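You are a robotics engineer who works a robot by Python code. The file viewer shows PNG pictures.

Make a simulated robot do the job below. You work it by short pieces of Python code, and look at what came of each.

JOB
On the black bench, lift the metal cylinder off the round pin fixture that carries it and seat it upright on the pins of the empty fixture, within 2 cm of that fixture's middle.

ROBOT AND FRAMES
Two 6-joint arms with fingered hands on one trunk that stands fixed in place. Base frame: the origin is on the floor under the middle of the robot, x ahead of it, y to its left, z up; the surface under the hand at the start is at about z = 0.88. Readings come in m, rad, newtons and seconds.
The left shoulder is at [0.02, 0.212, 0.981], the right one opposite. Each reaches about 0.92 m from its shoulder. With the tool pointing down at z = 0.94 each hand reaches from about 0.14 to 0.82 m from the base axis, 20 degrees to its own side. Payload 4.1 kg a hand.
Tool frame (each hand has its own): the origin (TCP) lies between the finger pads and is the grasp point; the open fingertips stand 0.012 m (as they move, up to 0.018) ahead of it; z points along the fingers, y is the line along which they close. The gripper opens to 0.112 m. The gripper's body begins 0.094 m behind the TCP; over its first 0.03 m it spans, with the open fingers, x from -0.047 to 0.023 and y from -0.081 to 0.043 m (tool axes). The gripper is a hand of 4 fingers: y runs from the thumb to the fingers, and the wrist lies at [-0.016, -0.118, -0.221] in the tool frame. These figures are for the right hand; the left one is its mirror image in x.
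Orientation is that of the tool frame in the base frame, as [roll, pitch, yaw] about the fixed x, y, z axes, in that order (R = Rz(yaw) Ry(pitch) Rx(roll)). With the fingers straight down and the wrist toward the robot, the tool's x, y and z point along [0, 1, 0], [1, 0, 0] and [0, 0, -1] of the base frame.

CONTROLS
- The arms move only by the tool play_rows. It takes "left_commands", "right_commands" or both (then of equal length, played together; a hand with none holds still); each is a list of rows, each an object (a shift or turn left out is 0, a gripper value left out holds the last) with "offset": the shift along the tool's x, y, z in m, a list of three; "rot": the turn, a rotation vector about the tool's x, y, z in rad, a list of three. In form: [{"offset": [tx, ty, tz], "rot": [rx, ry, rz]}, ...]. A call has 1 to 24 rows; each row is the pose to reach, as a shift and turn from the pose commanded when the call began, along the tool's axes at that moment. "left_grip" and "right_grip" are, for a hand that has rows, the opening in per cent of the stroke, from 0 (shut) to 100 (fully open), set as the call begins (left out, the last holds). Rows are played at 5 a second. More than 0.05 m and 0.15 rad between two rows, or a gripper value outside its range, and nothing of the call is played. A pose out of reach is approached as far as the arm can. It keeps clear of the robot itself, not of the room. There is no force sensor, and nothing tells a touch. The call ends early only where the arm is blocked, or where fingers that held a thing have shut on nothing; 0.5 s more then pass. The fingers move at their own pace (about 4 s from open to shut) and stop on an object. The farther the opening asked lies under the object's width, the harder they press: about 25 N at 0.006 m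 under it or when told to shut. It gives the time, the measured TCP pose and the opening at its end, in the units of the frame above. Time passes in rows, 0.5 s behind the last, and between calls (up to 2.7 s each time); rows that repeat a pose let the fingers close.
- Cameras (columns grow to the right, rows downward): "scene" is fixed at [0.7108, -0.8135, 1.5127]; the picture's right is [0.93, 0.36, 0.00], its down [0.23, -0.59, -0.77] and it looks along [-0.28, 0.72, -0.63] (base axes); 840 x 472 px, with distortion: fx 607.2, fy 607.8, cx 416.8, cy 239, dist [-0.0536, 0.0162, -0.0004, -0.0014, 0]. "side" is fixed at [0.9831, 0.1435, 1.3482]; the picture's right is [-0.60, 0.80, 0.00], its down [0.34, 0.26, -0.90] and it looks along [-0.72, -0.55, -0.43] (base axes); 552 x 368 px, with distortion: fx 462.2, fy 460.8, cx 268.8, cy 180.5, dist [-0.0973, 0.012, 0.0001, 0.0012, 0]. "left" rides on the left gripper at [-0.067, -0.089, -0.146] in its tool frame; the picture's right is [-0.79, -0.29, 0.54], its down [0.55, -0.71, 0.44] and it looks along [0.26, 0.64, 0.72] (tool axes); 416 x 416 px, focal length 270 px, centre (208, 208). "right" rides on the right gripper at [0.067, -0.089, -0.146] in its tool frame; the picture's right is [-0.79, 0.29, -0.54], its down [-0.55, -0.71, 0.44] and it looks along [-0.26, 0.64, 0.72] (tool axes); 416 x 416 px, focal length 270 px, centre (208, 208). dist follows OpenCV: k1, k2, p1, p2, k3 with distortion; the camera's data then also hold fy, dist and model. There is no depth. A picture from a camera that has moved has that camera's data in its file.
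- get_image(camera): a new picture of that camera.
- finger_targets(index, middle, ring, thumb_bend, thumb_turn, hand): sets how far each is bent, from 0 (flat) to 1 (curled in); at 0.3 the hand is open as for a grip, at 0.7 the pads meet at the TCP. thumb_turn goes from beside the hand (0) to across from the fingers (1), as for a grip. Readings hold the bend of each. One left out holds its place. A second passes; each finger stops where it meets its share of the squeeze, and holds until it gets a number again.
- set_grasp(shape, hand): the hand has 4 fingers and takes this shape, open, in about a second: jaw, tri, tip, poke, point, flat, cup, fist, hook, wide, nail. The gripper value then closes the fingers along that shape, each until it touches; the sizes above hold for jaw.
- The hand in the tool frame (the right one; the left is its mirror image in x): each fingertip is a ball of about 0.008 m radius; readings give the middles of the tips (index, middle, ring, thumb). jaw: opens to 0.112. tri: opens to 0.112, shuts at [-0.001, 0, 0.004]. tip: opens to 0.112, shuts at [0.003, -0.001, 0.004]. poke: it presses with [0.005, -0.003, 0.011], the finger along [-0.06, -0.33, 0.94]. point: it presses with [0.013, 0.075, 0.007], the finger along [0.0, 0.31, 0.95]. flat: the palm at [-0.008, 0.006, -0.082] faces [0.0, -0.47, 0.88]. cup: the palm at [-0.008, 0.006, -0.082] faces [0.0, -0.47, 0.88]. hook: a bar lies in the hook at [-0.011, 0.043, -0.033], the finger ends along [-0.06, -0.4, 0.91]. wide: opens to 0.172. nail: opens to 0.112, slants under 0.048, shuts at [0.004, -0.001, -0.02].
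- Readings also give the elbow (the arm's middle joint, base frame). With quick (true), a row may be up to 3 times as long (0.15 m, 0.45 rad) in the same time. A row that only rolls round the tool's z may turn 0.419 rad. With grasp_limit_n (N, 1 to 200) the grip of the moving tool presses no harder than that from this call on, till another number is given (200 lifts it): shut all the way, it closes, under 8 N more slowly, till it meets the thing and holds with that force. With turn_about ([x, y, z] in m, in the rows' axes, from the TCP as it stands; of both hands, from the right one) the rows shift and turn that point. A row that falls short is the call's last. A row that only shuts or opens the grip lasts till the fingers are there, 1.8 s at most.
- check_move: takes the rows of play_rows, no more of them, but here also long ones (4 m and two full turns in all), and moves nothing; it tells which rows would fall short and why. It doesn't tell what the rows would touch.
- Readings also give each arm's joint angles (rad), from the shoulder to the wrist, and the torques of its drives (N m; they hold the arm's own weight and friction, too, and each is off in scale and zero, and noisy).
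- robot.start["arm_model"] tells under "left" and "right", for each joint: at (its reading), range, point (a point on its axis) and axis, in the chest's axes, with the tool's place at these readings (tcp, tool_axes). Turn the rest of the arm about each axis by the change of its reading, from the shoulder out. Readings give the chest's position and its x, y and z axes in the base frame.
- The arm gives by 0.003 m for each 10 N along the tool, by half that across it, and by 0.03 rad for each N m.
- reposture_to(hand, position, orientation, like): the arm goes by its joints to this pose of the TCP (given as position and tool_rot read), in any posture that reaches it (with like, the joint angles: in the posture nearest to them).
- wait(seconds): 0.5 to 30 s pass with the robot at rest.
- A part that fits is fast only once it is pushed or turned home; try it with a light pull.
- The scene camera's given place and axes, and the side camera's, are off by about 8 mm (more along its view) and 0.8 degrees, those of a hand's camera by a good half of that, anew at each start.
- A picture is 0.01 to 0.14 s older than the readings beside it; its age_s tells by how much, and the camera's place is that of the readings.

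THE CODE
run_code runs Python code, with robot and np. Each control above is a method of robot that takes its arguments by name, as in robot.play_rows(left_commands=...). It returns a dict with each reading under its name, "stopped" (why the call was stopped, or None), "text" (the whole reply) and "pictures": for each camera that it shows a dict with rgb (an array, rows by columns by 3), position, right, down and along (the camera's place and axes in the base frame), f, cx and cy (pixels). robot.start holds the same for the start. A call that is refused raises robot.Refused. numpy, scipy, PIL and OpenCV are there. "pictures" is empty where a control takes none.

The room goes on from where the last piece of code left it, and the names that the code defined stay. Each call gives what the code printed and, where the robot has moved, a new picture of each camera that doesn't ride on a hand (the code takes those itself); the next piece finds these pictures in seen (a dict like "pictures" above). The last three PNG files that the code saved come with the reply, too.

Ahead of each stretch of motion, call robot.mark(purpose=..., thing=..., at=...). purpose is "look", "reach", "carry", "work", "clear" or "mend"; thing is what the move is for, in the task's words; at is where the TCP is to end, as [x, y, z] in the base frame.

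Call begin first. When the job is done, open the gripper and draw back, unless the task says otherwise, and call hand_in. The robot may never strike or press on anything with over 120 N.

Request:
begin()

```text
The code runs in /workdir/runs/start0.
clock: 0.0
left_position: [0.4622, -0.0412, 1.143]
left_tool_rot: [3.14, 0.0, 1.117]
left_finger_gap: 0.1116
left_shape: jaw
left_bend: [0.3, 0.3, 0.3, 0.3, 0.97]
left_fingertips: [[-0.0117, 0.062, 0.0048], [0.0112, 0.064, 0.0045], [0.0343, 0.0644, -0.0003], [0.0008, -0.0638, 0.0017]]
left_joint angles: [-0.845, 0.372, 0.0, 1.569, -0.571, 0.899, 0.581]
left_joint torques: [-3.39, -11.13, 0.21, -7.14, -1.16, -0.75, -0.11]
left_elbow: [0.1358, 0.2075, 1.3372]
right_position: [0.4271, -0.4862, 1.1427]
right_tool_rot: [3.142, 0.001, 1.119]
right_finger_gap: 0.1117
right_shape: jaw
right_bend: [0.3, 0.3, 0.3, 0.3, 0.97]
right_fingertips: [[0.0125, 0.0634, 0.0043], [-0.0102, 0.0637, 0.0038], [-0.0341, 0.064, -0.0001], [0.0004, -0.0637, 0.0024]]
right_joint angles: [0.136, -0.042, 0.0, 1.63, -0.599, 0.904, 0.424]
right_joint torques: [-3.37, -8.1, -0.32, -7.48, -1.31, -0.88, 0.08]
right_elbow: [0.0399, -0.3419, 1.3298]
chest position: [-0.0008, 0.0001, 0.9804]
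chest axes: [[1.0, 0.0, 0.0], [0.0, 1.0, 0.0], [0.0, 0.0, 1.0]]
at 0 s; pictures: scene, side
```

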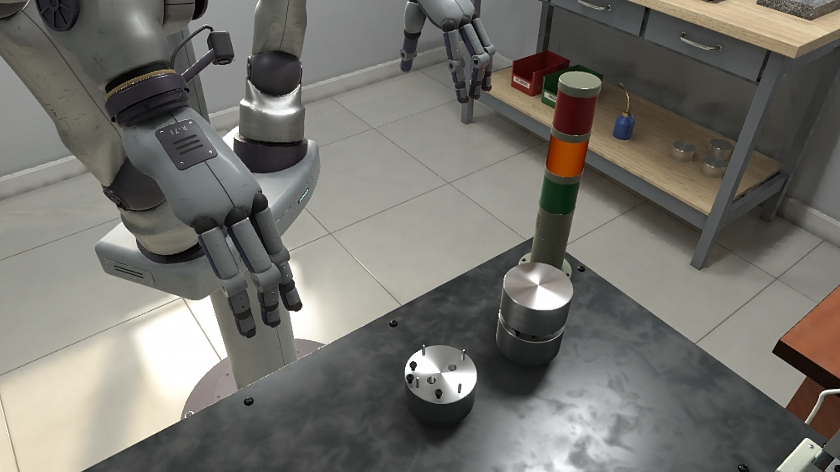

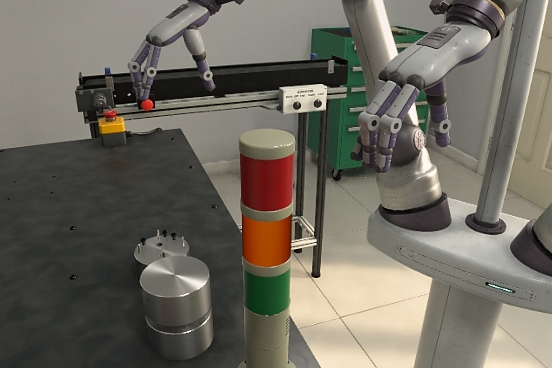

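```python
import cv2, json
from PIL import Image
print(robot.start.keys())
print(robot.start['arm_model'])
P={}
for c in ['scene','side','left','right']:
    r=robot.get_image(camera=c)
    P[c]=r['pictures'][c]
    print(c,{k:v for k,v in P[c].items() if k!='rgb'})
def crop(img,box,s,name):
    x0,y0,x1,y1=box
    im=cv2.resize(img[y0:y1,x0:x1],None,fx=s,fy=s,interpolation=cv2.INTER_CUBIC)
    Image.fromarray(im).save(name)
crop(P['scene']['rgb'],(380,240,600,440),5,'a.png')
crop(P['side']['rgb'],(110,210,250,368),6,'b.png')
Image.fromarray(cv2.resize(np.hstack([P['left']['rgb'],P['right']['rgb']]),None,fx=1.8,fy=1.8,interpolation=cv2.INTER_CUBIC)).save('c.png')
```

```text
dict_keys(['stopped', 'text', 'clock', 'left_position', 'left_tool_rot', 'left_finger_gap', 'left_shape', 'left_bend', 'left_fingertips', 'left_joint angles', 'left_joint torques', 'left_elbow', 'right_position', 'right_tool_rot', 'right_finger_gap', 'right_shape', 'right_bend', 'right_fingertips', 'right_joint angles', 'right_joint torques', 'right_elbow', 'chest position', 'chest axes', 'pictures', 'arm_model'])
{'left': {'at': [-0.84404, 0.37228, 0.0, 1.56923, -0.57055, 0.89937, 0.58172], 'range': [[-2.25147, 2.25147], [-1.46608, 2.05949], [0.0, 0.0], [0.03491, 2.56563], [-2.86234, 2.86234], [-2.00713, 2.00713], [-3.00197, 3.00197]], 'point': [[0.02, 0.1566, -0.1514], [0.02, 0.2119, 0.0], [0.047, 0.2191, 0.1081], [0.1324, 0.2075, 0.3567], [0.1968, 0.1399, 0.3827], [0.3626, 0.0263, 0.3841], [0.4006, 0.0078, 0.3282]], 'axis': [[0.0, 0.3429, 0.9394], [0.7474, 0.6241, -0.2278], [0.0, 0.0, 0.0], [0.7474, 0.6241, -0.2278], [-0.6193, 0.7786, 0.1015], [0.759, 0.5605, 0.3314], [-0.5427, 0.2634, 0.7976]], 'slides': [False, False, False, False, False, False, False], 'tcp': [0.462, -0.0404, 0.1629], 'tool_axes':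 [[0.4365, 0.8997, -0.0001], [0.8997, -0.4365, 0.0018], [0.0016, -0.0009, -1.0]]}, 'right': {'at': [0.13526, -0.04154, 0.0, 1.62926, -0.59847, 0.90495, 0.42464], 'range': [[-2.25147, 2.25147], [-1.46608, 2.05949], [0.0, 0.0], [0.03491, 2.56563], [-2.86234, 2.86234], [-2.00713, 2.00713], [-3.00197, 3.00197]], 'point': [[0.02, -0.1566, -0.1514], [0.02, -0.2119, 0.0], [0.0154, -0.2496, 0.105], [0.0406, -0.3426, 0.3498], [0.1303, -0.366, 0.3783], [0.3131, -0.4493, 0.382], [0.351, -0.4677, 0.3261]], 'axis': [[0.0, 0.3429, -0.9394], [0.1349, 0.9308, 0.3398], [0.0, 0.0, 0.0], [0.1349, 0.9308, 0.3398], [0.9907, -0.1209, -0.0621], [0.102, 0.9634, -0.2479], [0.5414, -0.2628, -0.7986]], 'slides': [False, False, False, False, False, False, False], 'tcp': [0.4266, -0.4861, 0.1606], 'tool_axes': [[0.4367, 0.8996, 0.0], [0.8996, -0.4367, 0.0], [0.0, 0.0, -1.0]]}}
scene {'position': array([ 0.7108, -0.8135,  1.5127]), 'right': array([0.9339, 0.3577, 0.    ]), 'down': array([ 0.227 , -0.5927, -0.7728]), 'along': array([-0.2764,  0.7217, -0.6346]), 'f': 607.2, 'cx': 416.8, 'cy': 239.0, 'fy': 607.8, 'dist': array([-0.0536,  0.0162, -0.0004, -0.0014,  0.    ]), 'model': 'radial', 'age_s': 0.072}
side {'position': array([0.9831, 0.1435, 1.3482]), 'right': array([-0.6033,  0.7975,  0.    ]), 'down': array([ 0.3419,  0.2587, -0.9034]), 'along': array([-0.7205, -0.5451, -0.4288]), 'f': 462.2, 'cx': 268.8, 'cy': 180.5, 'fy': 460.8, 'dist': array([-0.0973,  0.012 ,  0.0001,  0.0012,  0.    ]), 'model': 'radial', 'age_s': 0.088}
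left {'position': array([ 0.353 , -0.0619,  1.2895]), 'right': array([-0.6031, -0.5882, -0.5387]), 'down': array([-0.3974,  0.8072, -0.4365]), 'along': array([ 0.6917, -0.0492, -0.7206]), 'f': 270.1, 'cx': 208.0, 'cy': 208.0, 'age_s': 0.078}
right {'position': array([ 0.3757, -0.387 ,  1.2878]), 'right': array([-0.0884, -0.8373,  0.5396]), 'down': array([-0.8799, -0.1882, -0.4361]), 'along': array([ 0.4667, -0.5134, -0.7202]), 'f': 270.1, 'cx': 208.0, 'cy': 208.0, 'age_s': 0.083}
at 0 s; pictures: a.png, b.png, c.png
```

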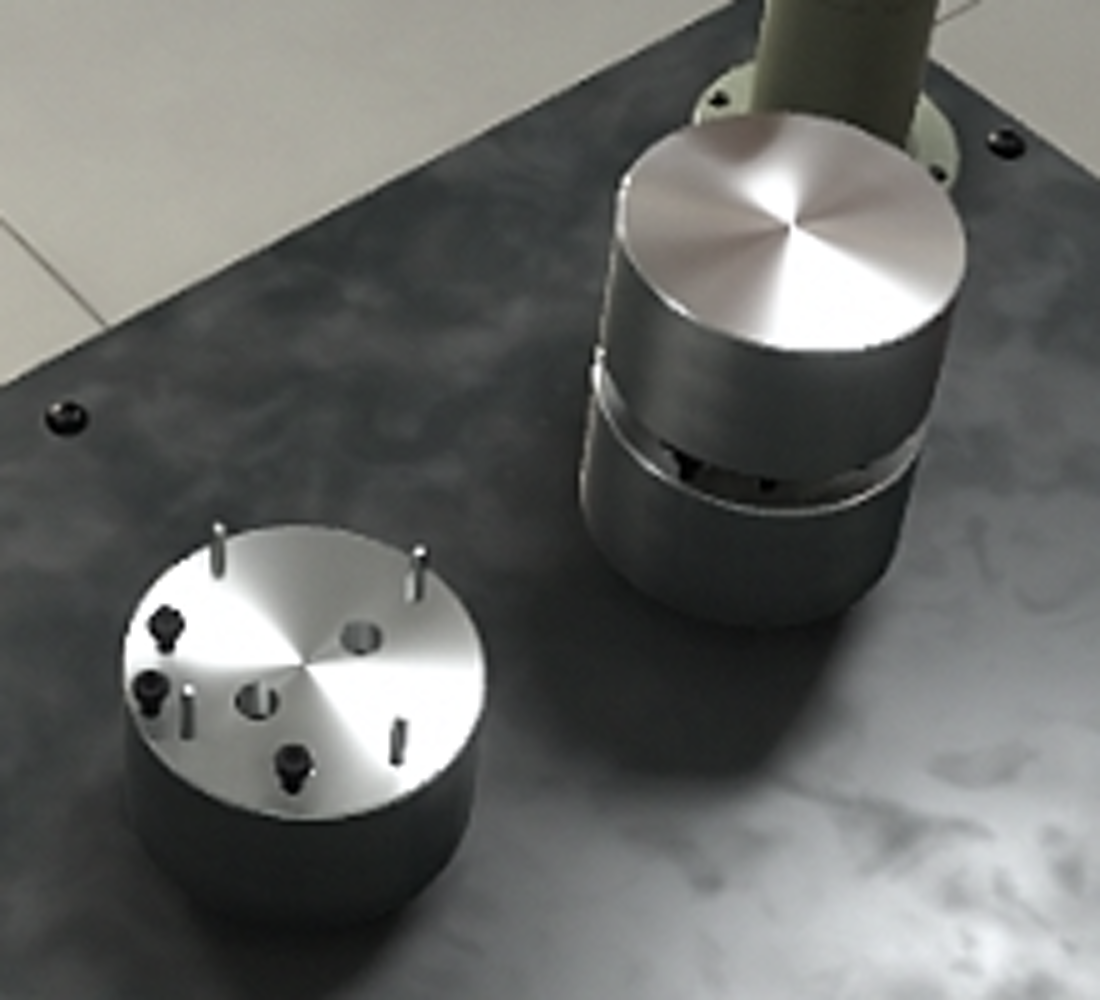

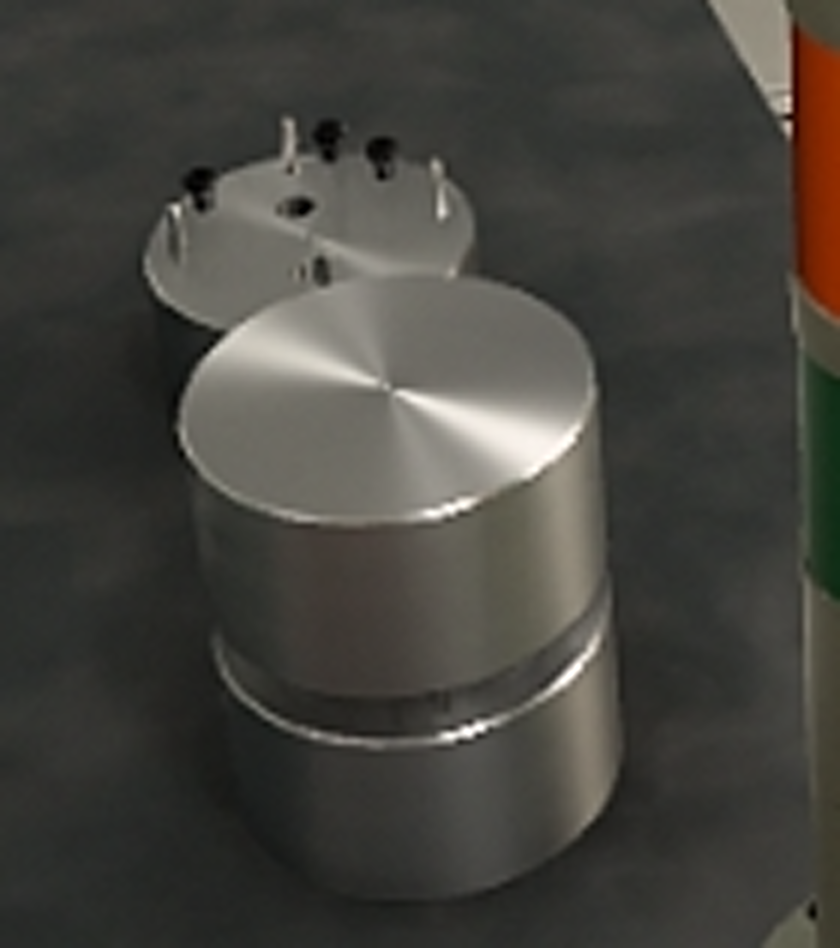

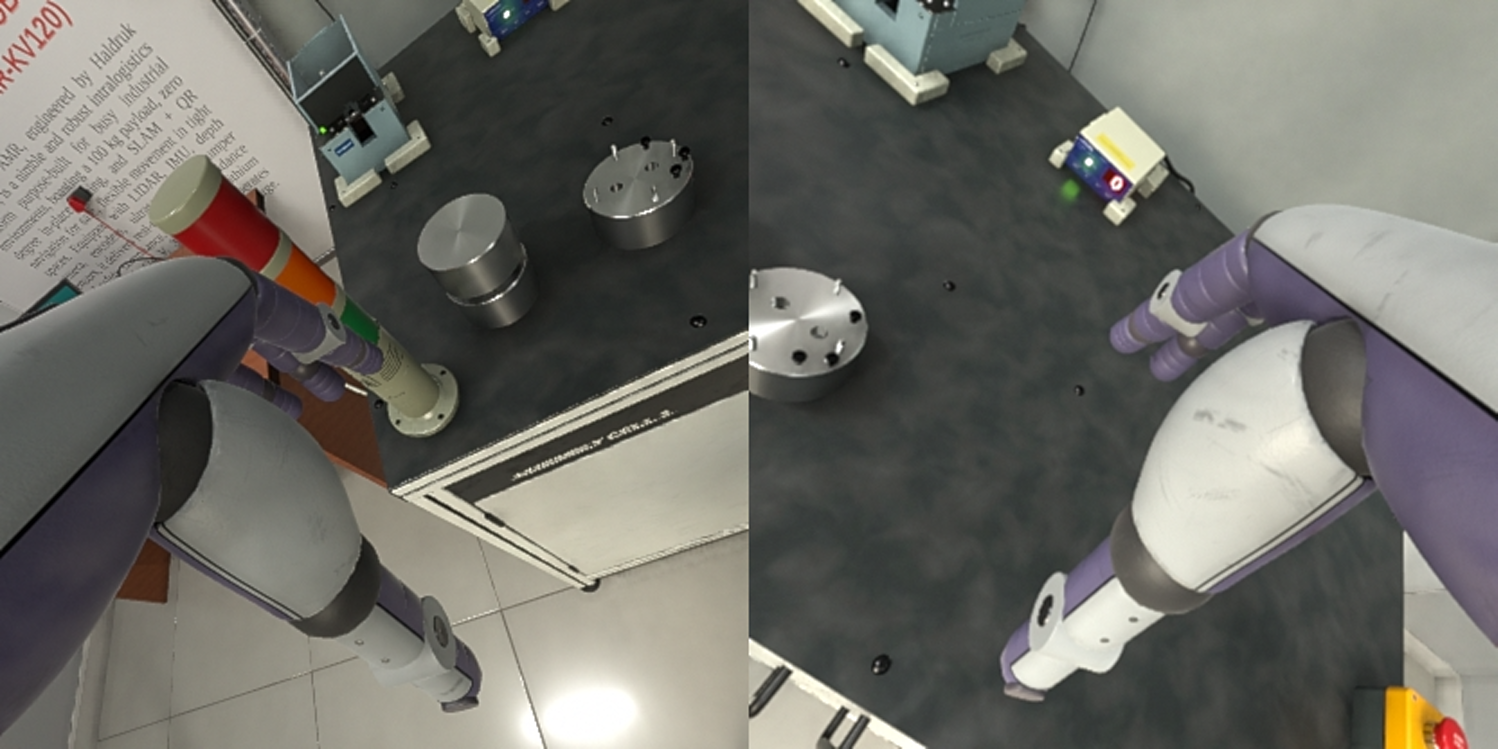

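```python
def ray(c,u,v):
    K=np.array([[c['f'],0,c['cx']],[0,c.get('fy',c['f']),c['cy']],[0,0,1.]])
    d=np.array(c.get('dist',np.zeros(5)),float)
    x,y=cv2.undistortPoints(np.array([[[u,v]]],float),K,d)[0,0]
    r=x*np.array(c['right'])+y*np.array(c['down'])+np.array(c['along'])
    return np.array(c['position']),r/np.linalg.norm(r)
def proj(c,X):
    X=np.atleast_2d(X)-np.array(c['position'])
    R=np.array([c['right'],c['down'],c['along']])
    Y=X@R.T
    K=np.array([[c['f'],0,c['cx']],[0,c.get('fy',c['f']),c['cy']],[0,0,1.]])
    d=np.array(c.get('dist',np.zeros(5)),float)
    return cv2.projectPoints(Y,np.zeros(3),np.zeros(3),K,d)[0][:,0]
def tri(obs):
    A=np.zeros((3,3));b=np.zeros(3);rs=[]
    for c,u,v in obs:
        o,r=ray(c,u,v);M=np.eye(3)-np.outer(r,r);A+=M;b+=M@o;rs.append((o,M))
    X=np.linalg.solve(A,b)
    return X,[round(float(np.linalg.norm(M@(X-o))),4) for o,M in rs]
def onz(c,u,v,z):
    o,r=ray(c,u,v);return o+r*(z-o[2])/r[2]
np.set_printoptions(precision=4,suppress=True)
S,D,L,Rr=P['scene'],P['side'],P['left'],P['right']
print('cyl top',tri([(S,538.2,285.2),(D,174.3,274.3),(L,255.3,128.1)]))
print('fix top',tri([(S,440.4,372.6),(D,161.3,248.9),(L,353,98),(Rr,28,176.5)]))
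print('light top',tri([(S,580,80),(D,267,138),(L,100,106)]))
crop(L['rgb'],(215,55,405,195),6,'a.png')
crop(Rr['rgb'],(0,130,130,240),8,'b.png')
```

```text
cyl top (array([ 0.6647, -0.2419,  0.9832]), [0.0087, 0.0076, 0.006])
fix top (array([ 0.5849, -0.369 ,  0.9289]), [0.0131, 0.0064, 0.005, 0.0098])
light top (array([ 0.6535, -0.1001,  1.1968]), [0.0035, 0.0064, 0.0055])
at 0 s; pictures: a.png, b.png
```

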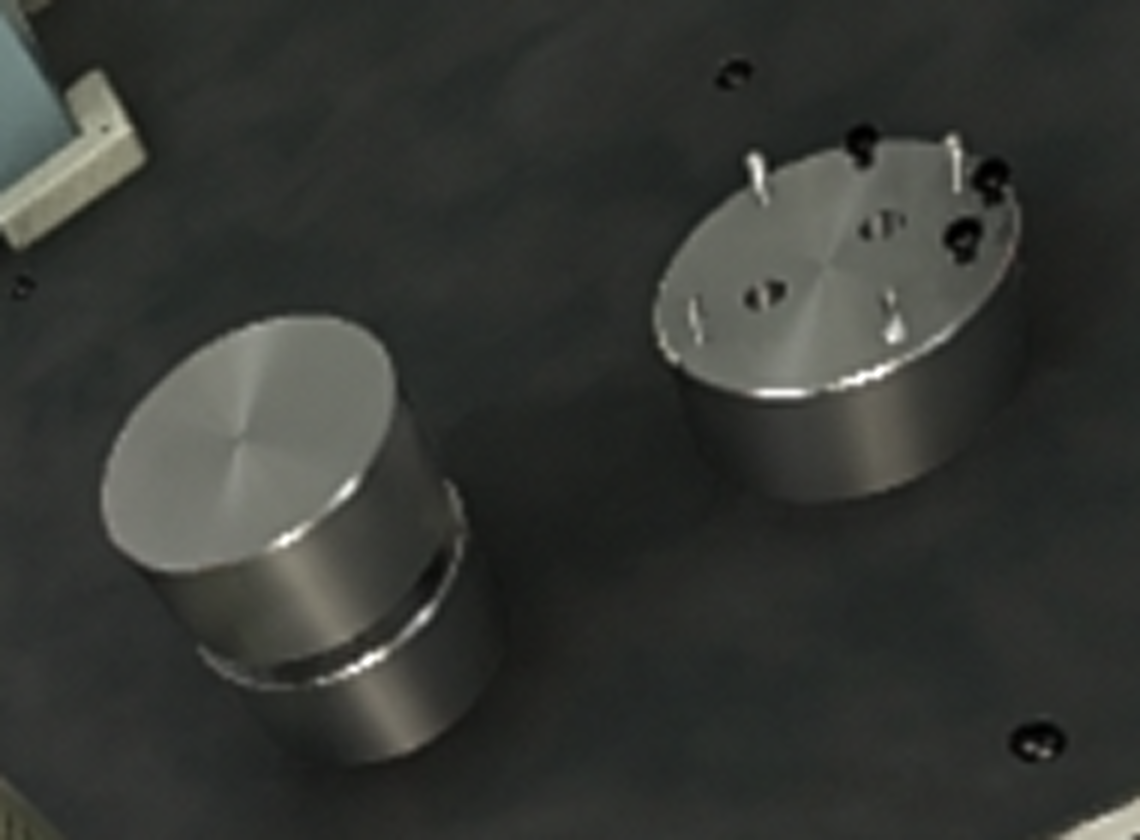

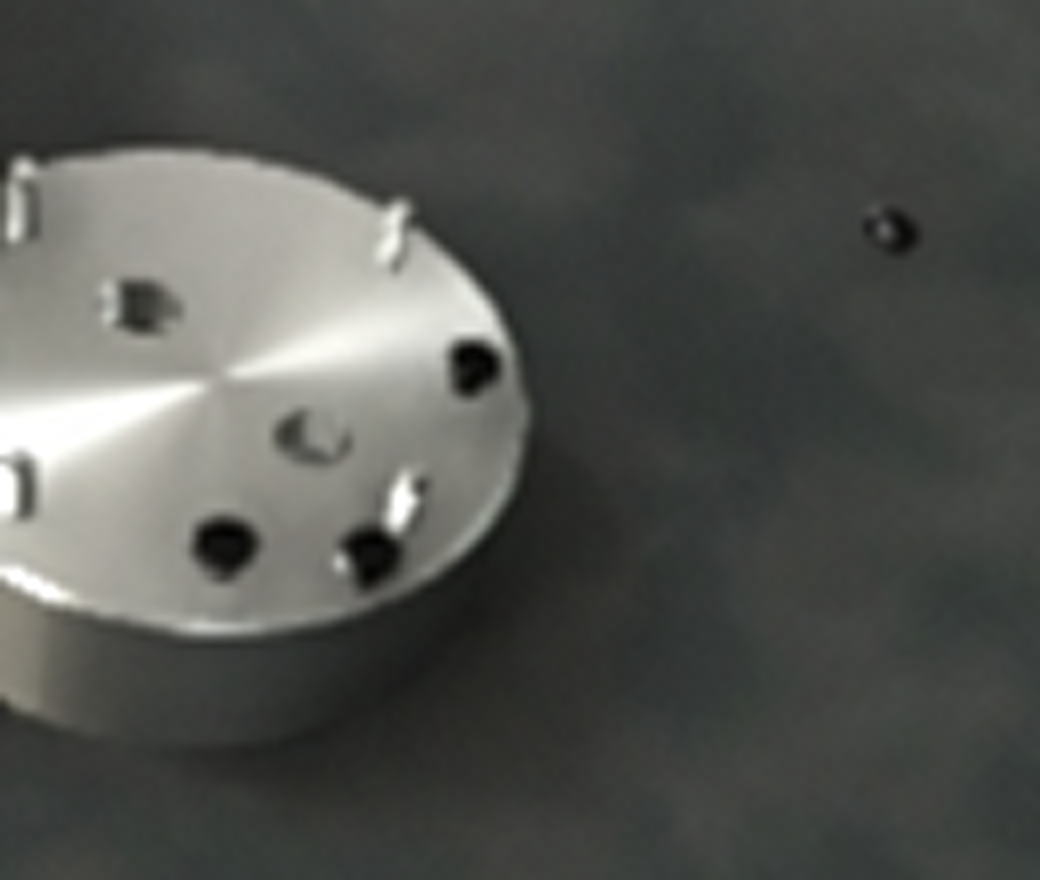

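```python
from scipy.optimize import least_squares
from scipy.spatial.transform import Rotation as Rot
def cc(x0,y0,s): return lambda X,Y:(x0+(X+.5)/s-.5,y0+(Y+.5)/s-.5)
s_=cc(380,240,5);d_=cc(110,210,6);l_=cc(215,55,6);r_=cc(0,130,8);l2=cc(0,0,1.8);r2=cc(-416,0,1.8)
for n,c,uv in [('s1',S,s_(66,417)),('s2',S,(248,401)),('s3',S,s_(1005,143)),('s4',S,(742,467)),('l1',L,l_(1037,741)),('l2',L,l_(735,75)),('l3',L,l2(378,405)),('l4',L,l_(22,289)),('r1',Rr,r_(890,230)),('r2',Rr,r2(1079,390)),('r3',Rr,r2(880,664)),('r4',Rr,r2(843,63)),('d1',D,(214,206)),('d2',D,(192,165)),('d3',D,(74,277)),('d4',D,(72,227)),('d5',D,(71,194))]:
    print(n,onz(c,*uv,0.882))
def Rof(rpy): return Rot.from_euler('xyz',rpy).as_matrix()
st=robot.start
ims=[]
for c,name in [(S,'a'),(D,'b')]:
    im=cv2.resize(c['rgb'],None,fx=3,fy=3,interpolation=cv2.INTER_CUBIC).copy()
    for h in ['left','right']:
        T=np.array(st[h+'_position'])+np.array(st[h+'_fingertips'])@Rof(st[h+'_tool_rot']).T
        for u,v in proj(c,T): cv2.circle(im,(int(u*3+1),int(v*3+1)),3,(0,255,0),-1)
    Image.fromarray(im[:1150,500:1700] if name=='a' else im[:900,100:1500]).save(name+'.png')
```

```text
s1 [ 0.471  -0.2814  0.882 ]
s2 [ 0.3537 -0.4671  0.882 ]
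s3 [ 0.6994 -0.0719  0.882 ]
s4 [ 0.9296 -0.346   0.882 ]
l1 [ 0.4856 -0.2713  0.882 ]
l2 [ 0.6847 -0.47    0.882 ]
l3 [ 0.7127 -0.0635  0.882 ]
l4 [ 0.9409 -0.3374  0.882 ]
r1 [ 0.697  -0.4734  0.882 ]
r2 [ 0.6074 -0.6162  0.882 ]
r3 [ 0.3717 -0.4538  0.882 ]
r4 [ 0.9596 -0.3381  0.882 ]
d1 [ 0.3699 -0.4654  0.882 ]
d2 [ 0.244  -0.6604  0.882 ]
d3 [ 0.6934 -0.4811  0.882 ]
d4 [ 0.6051 -0.6295  0.882 ]
d5 [ 0.526  -0.7623  0.882 ]
at 0 s; pictures: a.png, b.png
```

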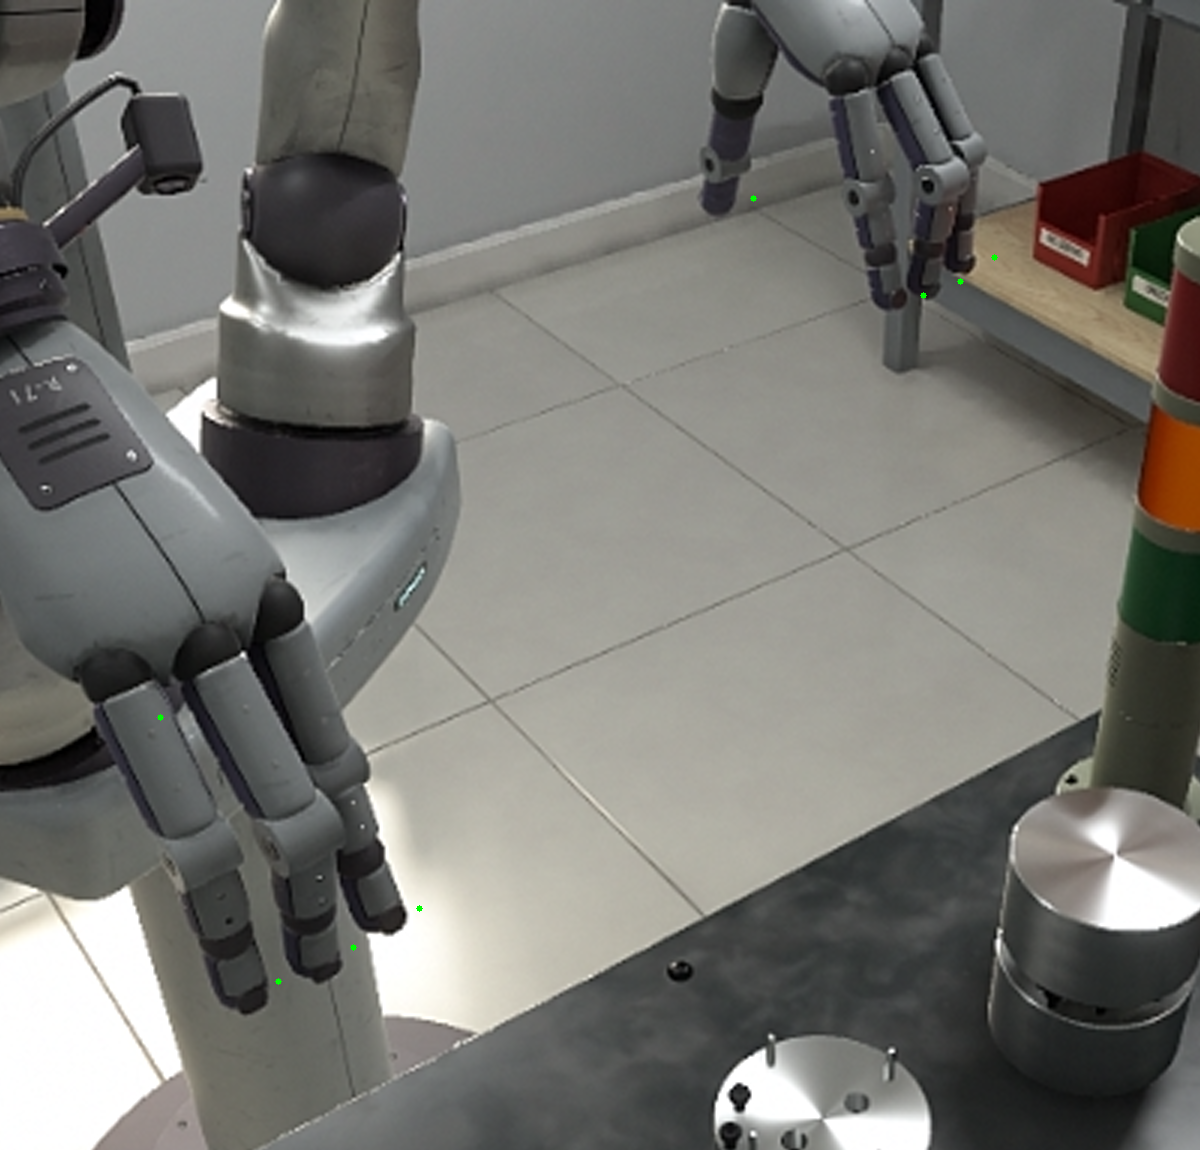

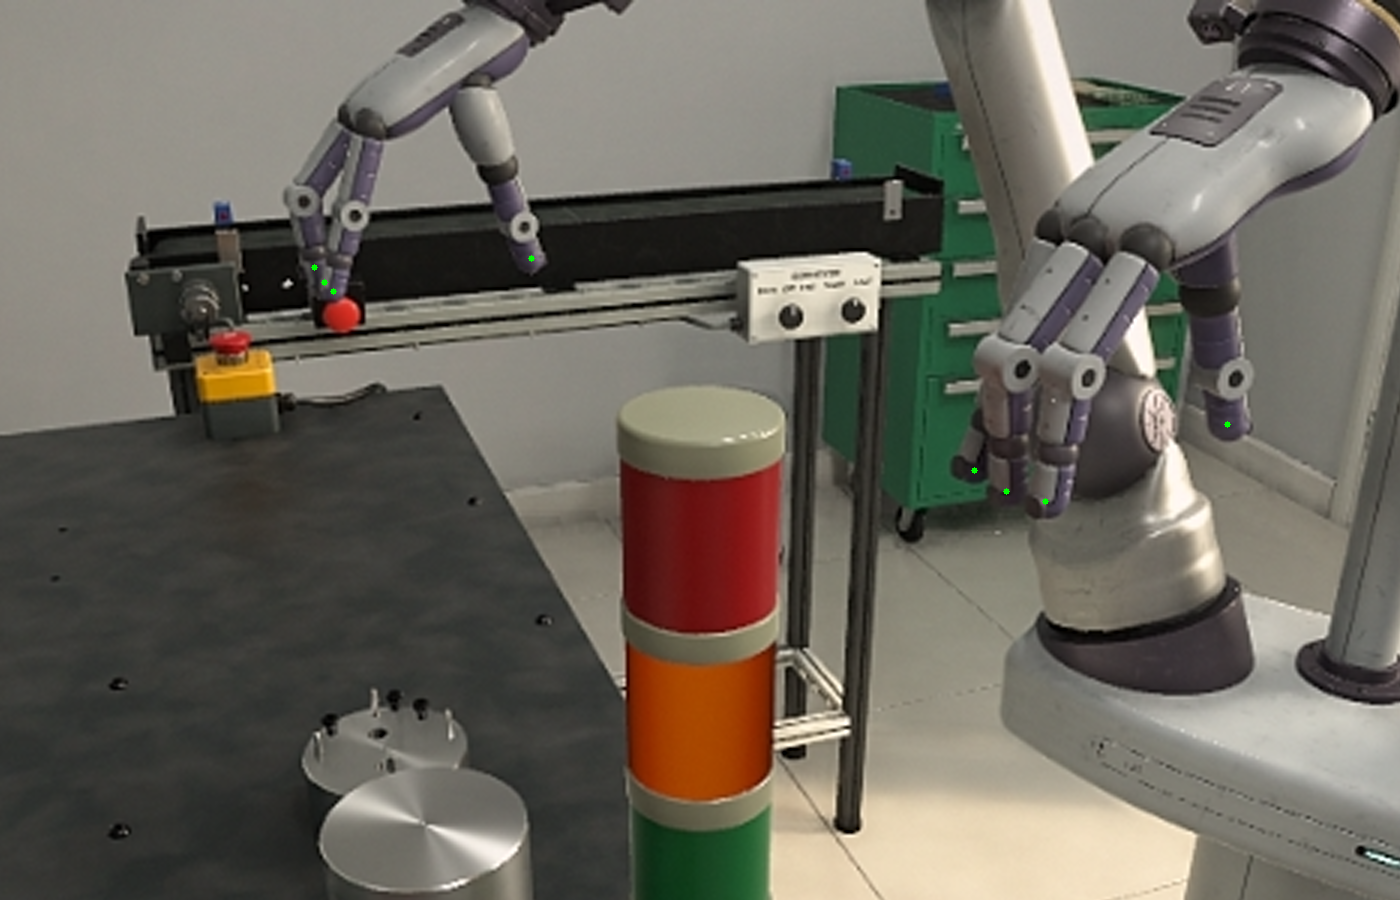

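```python
sa=lambda X,Y:((X+500-1)/3,(Y-1)/3); da=lambda X,Y:((X+100-1)/3,(Y-1)/3)
cams={'S':S,'D':D,'L':L,'R':Rr}
obs={
'F':{'S':s_(304,665),'D':d_(310,236),'L':l_(830,263),'R':r_(222,378)},
'C':{'S':s_(793,228),'D':d_(388,388),'L':l_(241,442)},
'Ab':{'S':s_(218,573),'D':d_(441,218),'L':l_(895,340)},
'At':{'S':s_(219,527),'D':d_(437,162),'L':l_(888,292)},
'Bb':{'S':s_(417,597),'L':l_(701,345),'R':r_(17,241)},
'Bt':{'S':s_(420,550),'L':l_(693,299),'R':r_(24,165)},
'Cb':{'S':s_(397,760),'D':d_(177,260),'L':l_(765,201),'R':r_(388,263)},
'Ct':{'S':s_(401,718),'D':d_(174,206),'L':l_(755,155),'R':r_(402,205)},
'Db':{'S':s_(187,736),'D':d_(291,170),'L':l_(958,190),'R':r_(397,528)},
'Dt':{'S':s_(188,689),'D':d_(289,120),'L':l_(954,138),'R':r_(412,478)},
'h1':{'S':s_(361,637),'D':d_(315,270),'L':l_(765,296),'R':r_(140,306)},
'h2':{'S':s_(256,701),'D':d_(296,207),'L':l_(882,225),'R':r_(313,437)},
'b1':{'S':s_(66,417),'L':l_(1037,741)},
'b2':{'S':(248,401),'R':r2(880,664),'D':da(543,620)},
'b3':{'S':s_(1005,143),'L':l2(378,405)},
'b4':{'S':(742,467),'L':l_(22,289),'R':r2(843,63)},
'b5':{'L':l_(735,75),'R':r_(890,230),'D':da(119,831)},
'b6':{'R':r2(1079,390),'D':da(118,684)},
}
def tips(st,h): return np.array(st[h+'_position'])+np.array(st[h+'_fingertips'])@Rof(st[h+'_tool_rot']).T
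TL,TR=tips(st,'left'),tips(st,'right')
known=[('S',TL[0],sa(888,294)),('S',TL[1],sa(924,282)),('S',TL[2],sa(959,260)),('S',TL[3],sa(717,200)),('S',TR[0],sa(382,910)),('S',TR[1],sa(315,957)),('S',TR[2],sa(242,990)),
('D',TL[0],da(970,465)),('D',TL[1],da(1007,487)),('D',TL[2],da(1047,499)),('D',TL[3],da(1229,421)),('D',TR[3],da(532,260))]
names=list(obs);cn=list(cams)
def adj(c,p):
    c2=dict(c);Q=Rot.from_rotvec(p[3:]).as_matrix()
    c2['position']=np.array(c['position'])+p[:3]
    for k in['right','down','along']:c2[k]=Q@np.array(c[k])
    return c2
X0=np.array([tri([(cams[k],*uv) for k,uv in obs[n].items()])[0] for n in names])
def res(p):
    C={k:adj(cams[k],p[6*i:6*i+6]) for i,k in enumerate(cn)}
    X=p[24:].reshape(-1,3);r=[]
    for i,k in enumerate(cn):
        f=1 if k in'SD' else .55
        r+=list(p[6*i:6*i+3]/(.006*f))+list(p[6*i+3:6*i+6]/(.009*f))
    for n,x in zip(names,X):
        for k,uv in obs[n].items(): r+=list((proj(C[k],x)[0]-uv)/.5)
    for k,x,uv in known: r+=list((proj(C[k],x)[0]-uv)/1.5)
    zb=np.array([x[2] for n,x in zip(names,X) if n[0]=='b']); r+=list((zb-zb.mean())/.001)
    return np.array(r)
sol=least_squares(res,np.r_[np.zeros(24),X0.ravel()])
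print(sol.cost,sol.x[:24].reshape(4,6))
XX=dict(zip(names,sol.x[24:].reshape(-1,3)))
for n in names:print(n,XX[n])
CA={k:adj(cams[k],sol.x[6*i:6*i+6]) for i,k in enumerate(cn)}
print('light top',tri([(CA['S'],580,80),(CA['D'],267,138)]))
for k,pts in [('S',[s_(620,215),s_(966,245),s_(800,350),s_(790,112)]),('D',[d_(180,425),d_(596,380),d_(360,525),d_(420,272)])]:
    print([np.linalg.norm(onz(CA[k],*uv,XX['C'][2])-XX['C']).round(4) for uv in pts])
print([np.linalg.norm(onz(CA['S'],*uv,XX['F'][2])-XX['F']).round(4) for uv in [s_(124,665),s_(486,675),s_(305,820),s_(305,525)]])
```

```text
20.425027272804712 [[ 0.0023  0.002   0.0039 -0.0007 -0.01   -0.0133]
 [-0.0025 -0.0035 -0.0063  0.0003  0.0065 -0.0041]
 [ 0.0008 -0.0016  0.005  -0.0027  0.0001 -0.0018]
 [-0.0038 -0.0053 -0.0032 -0.0053  0.0029  0.0038]]
F [ 0.5866 -0.3697  0.9287]
C [ 0.671  -0.2404  0.9865]
Ab [ 0.5574 -0.3495  0.9276]
At [ 0.5572 -0.3495  0.9451]
Bb [ 0.6054 -0.339   0.9268]
Bt [ 0.6055 -0.3398  0.9456]
Cb [ 0.616  -0.3882  0.9287]
Ct [ 0.6159 -0.3883  0.9454]
Db [ 0.5673 -0.3981  0.9279]
Dt [ 0.567 -0.398  0.945]
h1 [ 0.5968 -0.3567  0.9286]
h2 [ 0.5795 -0.3836  0.9287]
b1 [ 0.487  -0.2766  0.8829]
b2 [ 0.367  -0.4609  0.8824]
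b3 [ 0.7177 -0.067   0.8824]
b4 [ 0.9461 -0.344   0.883 ]
b5 [ 0.6892 -0.4789  0.8825]
b6 [ 0.6013 -0.6208  0.8827]
light top (array([ 0.6652, -0.0976,  1.1999]), [0.0004, 0.0004])
[np.float64(0.0433), np.float64(0.0435), np.float64(0.0426), np.float64(0.0443)]
[np.float64(0.0434), np.float64(0.044), np.float64(0.0447), np.float64(0.0437)]
[np.float64(0.0433), np.float64(0.0438), np.float64(0.0441), np.float64(0.044)]
at 0 s; pictures: none, as the robot has not moved
```

```python
def circ(c,r,z,n=90):
    t=np.linspace(0,2*np.pi,n);return np.c_[c[0]+r*np.cos(t),c[1]+r*np.sin(t),np.full(n,z)]
def overlay(cam,img,box,s,curves,name):
    x0,y0,x1,y1=box
    im=cv2.resize(img[y0:y1,x0:x1],None,fx=s,fy=s,interpolation=cv2.INTER_CUBIC)
    im=(255*(im/255.)**.7).astype(np.uint8)
    for pts,col in curves:
        for u,v in proj(cam,pts):
            cv2.circle(im,(int((u-x0+.5)*s),int((v-y0+.5)*s)),1,col,-1)
    Image.fromarray(im).save(name)
Cc=XX['C'];F=XX['F']
cur=[(circ(Cc,.0438,Cc[2]),(0,255,0)),(circ(Cc,.0438,.945),(255,0,0)),(circ(Cc,.0438,.928),(255,255,0)),(circ(Cc,.0438,.88),(0,255,255))]
overlay(CA['S'],S['rgb'],(485,250,585,375),9,cur,'a.png')
overlay(CA['D'],D['rgb'],(125,245,230,368),9,cur,'b.png')
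overlay(CA['L'],L['rgb'],(220,95,315,195),10,cur,'c.png')
```

```text
at 0 s; pictures: a.png, b.png, c.png
```

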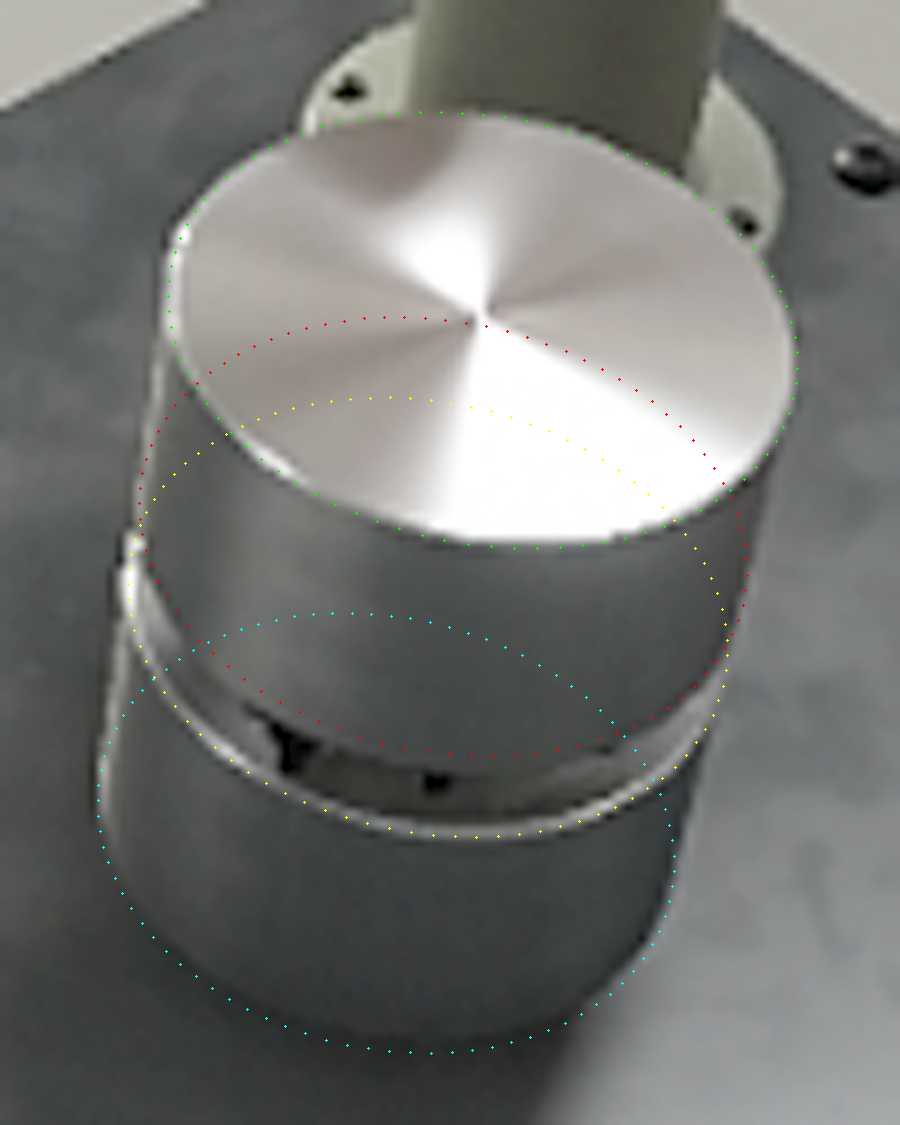

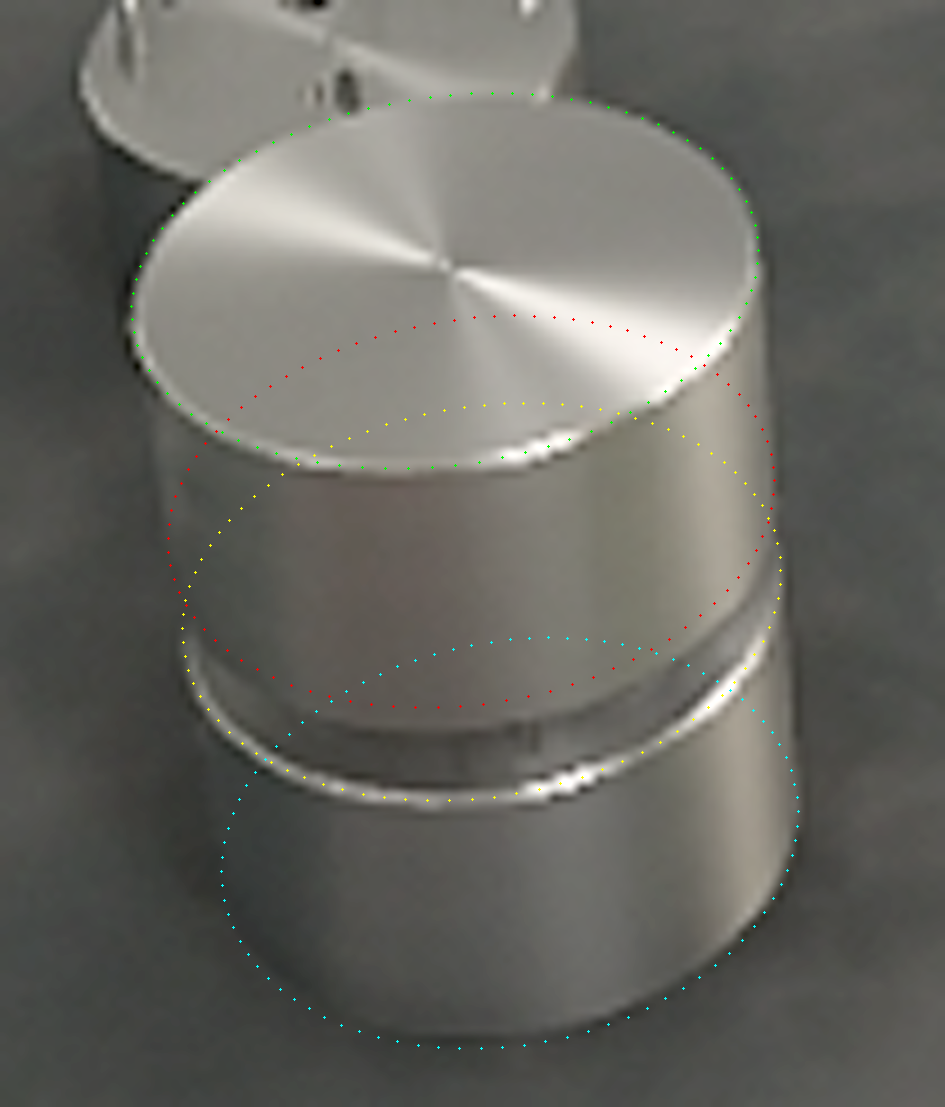

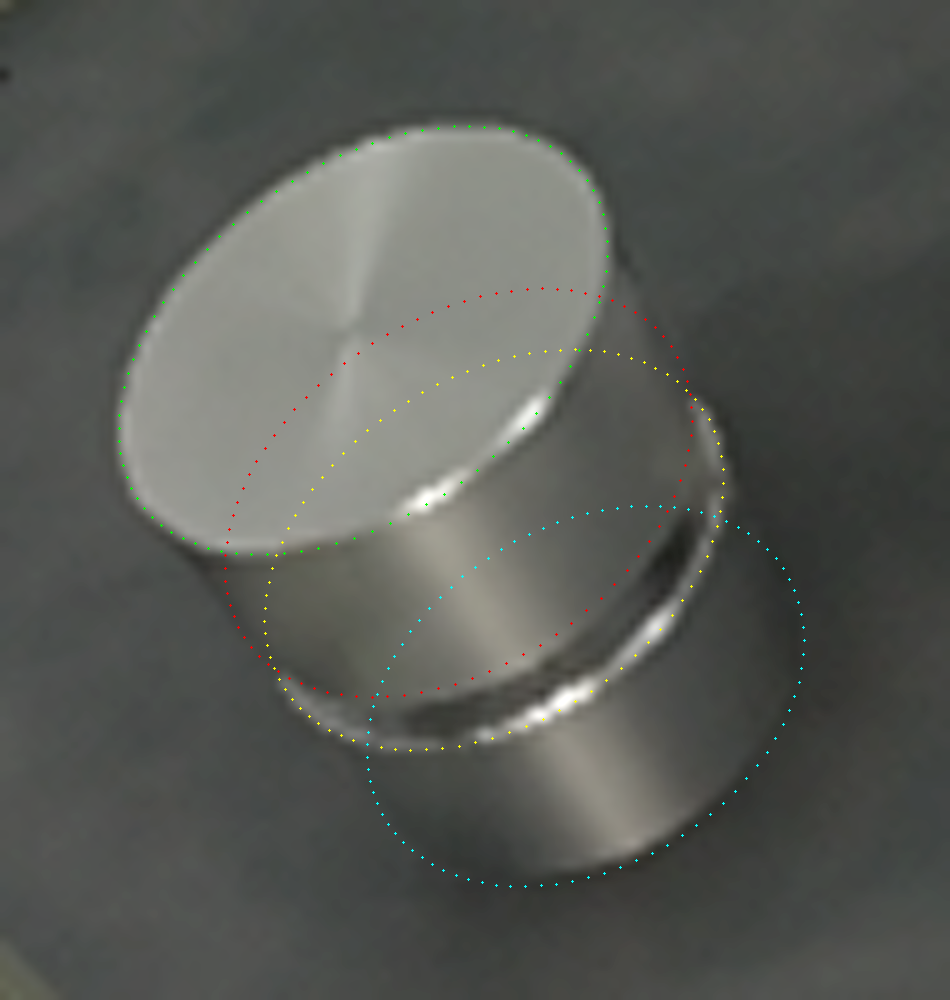

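```python
def tool_pt(cam,uv,st,h,x):
    R=Rof(st[h+'_tool_rot']);p=np.array(st[h+'_position'])
    o,r=ray(cam,*uv);o=R.T@(o-p);r=R.T@r
    return o+r*(x-o[0])/r[0]
for n,uv,x in [('th tip',(532,260),0),('th j',(523,226),.009),('th mid',(497,170),0),('th base',(478,85),0),('idx pip',(353,215),.021),('idx kn',(368,125),.012),('idx tip',(335,288),.012)]:
    print(n,tool_pt(CA['D'],da(*uv),st,'right',x))
for n,uv,x in [('th tip',(1229,421),0),('th j',(1236,378),.009),('th mid',(1211,295),0),('ring pip',(1088,377),.043),('mid pip',(1021,369),.02)]:
    print('L',n,tool_pt(CA['D'],da(*uv),st,'left',x))
cur_p=np.array(st['right_position']);cur_R=Rof(st['right_tool_rot'])
def mkrows(poses,p0=None,R0=None):
    p0=cur_p if p0 is None else p0;R0=cur_R if R0 is None else R0
    return [{'offset':(R0.T@(p-p0)).tolist(),'rot':Rot.from_matrix(R0.T@R).as_rotvec().tolist()} for p,R in poses]
def slerp(Ra,Rb,t): return Ra@Rot.from_rotvec(t*Rot.from_matrix(Ra.T@Rb).as_rotvec()).as_matrix()
def bez(Pts,t):
    Pts=[np.array(p,float) for p in Pts]
    while len(Pts)>1: Pts=[a*(1-t)+b*t for a,b in zip(Pts,Pts[1:])]
    return Pts[0]
ease=lambda t:t*t*(3-2*t)
Rg=Rof([np.pi,0,1.66])
G=np.array([Cc[0],Cc[1],.965])+Rg@np.array([.005,0,0])
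pre=G+[0,0,.06]
Tg=G+[F[0]-Cc[0],F[1]-Cc[1],0]
print(G,Tg)
print(robot.check_move(right_commands=mkrows([(pre,Rg),(G,Rg),(G+[0,0,.04],Rg),(Tg+[0,0,.04],Rg),(Tg,Rg),(Tg+[0,0,.12],Rg)]))['text'])
crop(D['rgb'],(115,0,245,115),8,'a.png')
```

```text
th tip [ 0.     -0.0683  0.005 ]
th j [ 0.009  -0.0602 -0.0188]
th mid [ 0.     -0.0486 -0.0523]
th base [ 0.     -0.0396 -0.1026]
idx pip [ 0.021   0.0454 -0.0384]
idx kn [ 0.012   0.0303 -0.0862]
idx tip [0.012  0.0578 0.0045]
L th tip [ 0.     -0.0656  0.0015]
L th j [ 0.009  -0.055  -0.0221]
L th mid [ 0.     -0.0428 -0.0564]
L ring pip [ 0.043   0.0592 -0.0486]
L mid pip [ 0.02    0.07   -0.0462]
[ 0.6706 -0.2354  0.965 ] [ 0.5862 -0.3648  0.965 ]
every row is in reach
right fingertips at the last pose, as now bent (base frame): [[0.647, -0.347, 1.08], [0.65, -0.37, 1.08], [0.653, -0.393, 1.084], [0.522, -0.37, 1.082]]
at 0 s; pictures: scene, side, a.png
```

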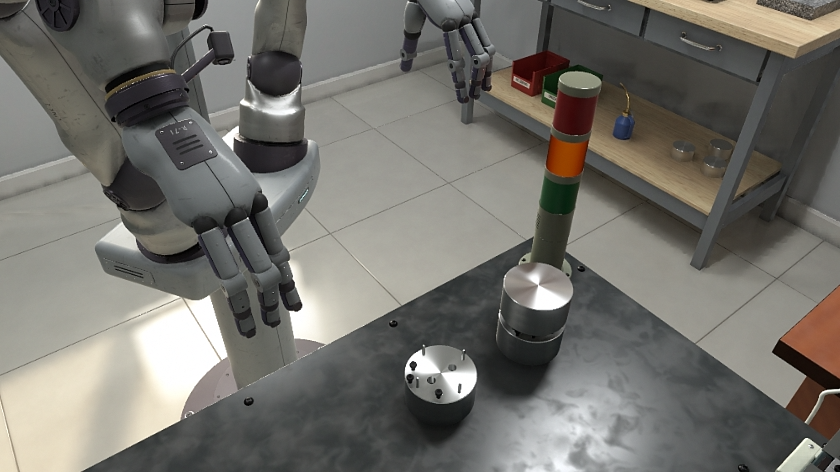

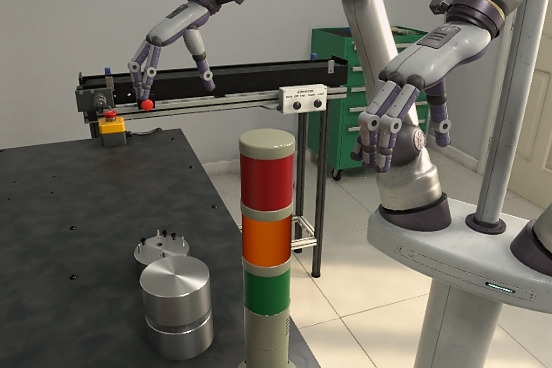

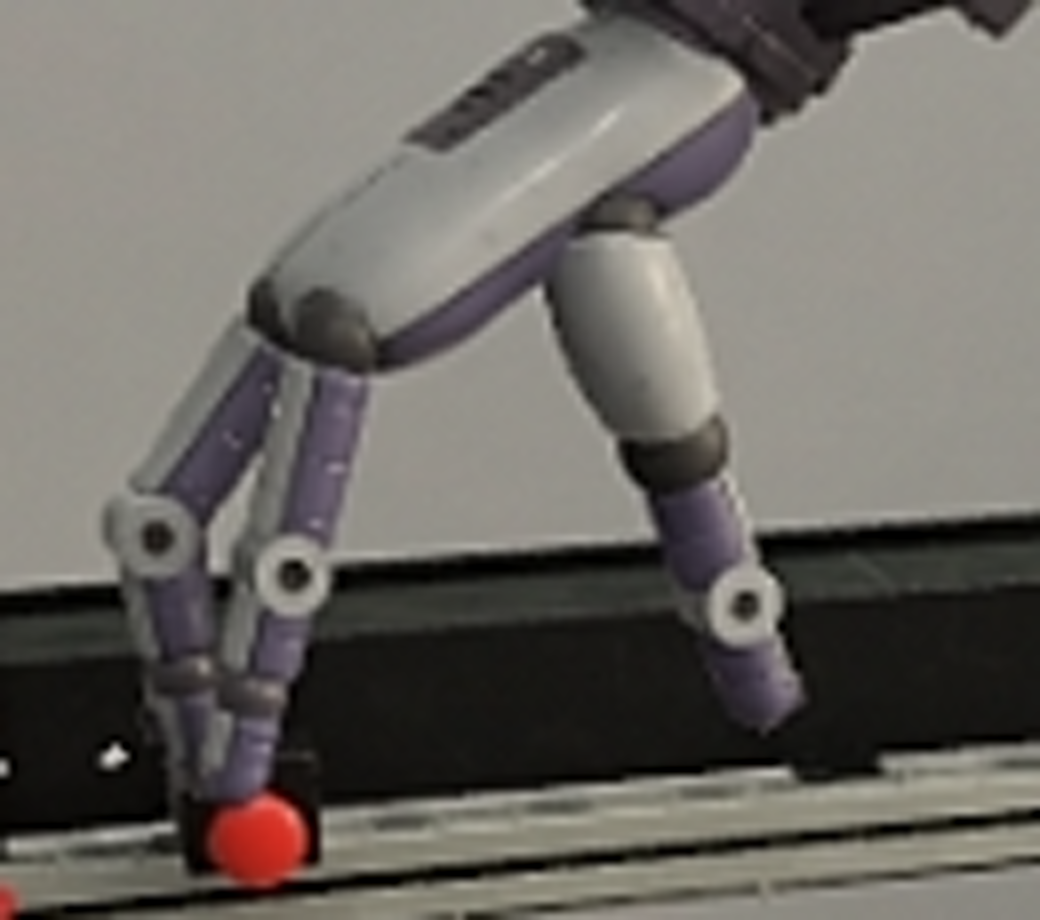

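```python
G=np.array([Cc[0],Cc[1],.970])+Rg@np.array([.004,-.001,0])
pre=G+[0,0,.05]
def play(poses,**kw):
    global cur_p,cur_R
    r=robot.play_rows(right_commands=mkrows(poses),**kw)
    cur_p,cur_R=poses[-1]
    print(r['stopped'],{k:r[k] for k in r if k.startswith('right_') or k=='clock'})
    return r
n=16
ctrl=[cur_p,cur_p+[.10,.08,0],pre+[-.01,-.03,.07],pre]
poses=[(bez(ctrl,ease(i/n)),slerp(cur_R,Rg,ease(min(1,i/(n*.7))))) for i in range(1,n+1)]
print(max(np.linalg.norm(a[0]-b[0]) for a,b in zip(poses,poses[1:])))
print('cam-light',min(np.linalg.norm((p+R@[.067,-.089,-.146])[:2]-[.665,-.098]) for p,R in poses))
robot.mark(purpose='reach',thing='metal cylinder',at=G.tolist())
r1=play(poses,right_grip=100)
H1=robot.get_image(camera='right')['pictures']['right'];L1=robot.get_image(camera='left')['pictures']['left']
overlay(H1,H1['rgb'],(0,0,416,416),2.5,[(circ(Cc,.0438,Cc[2]),(0,255,0)),(circ(F,.0438,F[2]),(0,255,0)),(tips(r1,'right'),(255,0,0))],'a.png')
overlay(CA['L'],L1['rgb'],(150,0,416,220),4,[(circ(Cc,.0438,Cc[2]),(0,255,0)),(tips(r1,'right'),(255,0,0))],'b.png')
```

```text
0.04053508546320014
cam-light 0.12017236480759728
None {'clock': 3.5, 'right_position': [0.6692, -0.2366, 1.019], 'right_tool_rot': [-3.139, 0.0, 1.661], 'right_finger_gap': 0.1118, 'right_shape': 'jaw', 'right_bend': [0.3, 0.3, 0.3, 0.3, 0.97], 'right_fingertips': [[0.0125, 0.0634, 0.0043], [-0.0102, 0.0637, 0.0038], [-0.0341, 0.064, -0.0001], [0.0004, -0.0637, 0.0024]], 'right_joint angles': [-0.178, 0.616, 0.0, 1.264, -0.522, 0.712, 0.274], 'right_joint torques': [-7.09, -16.69, -0.39, -7.37, -1.21, -0.97, 0.13], 'right_elbow': [0.2622, -0.2679, 1.2634]}
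at 4 s; pictures: scene, side, a.png, b.png
```

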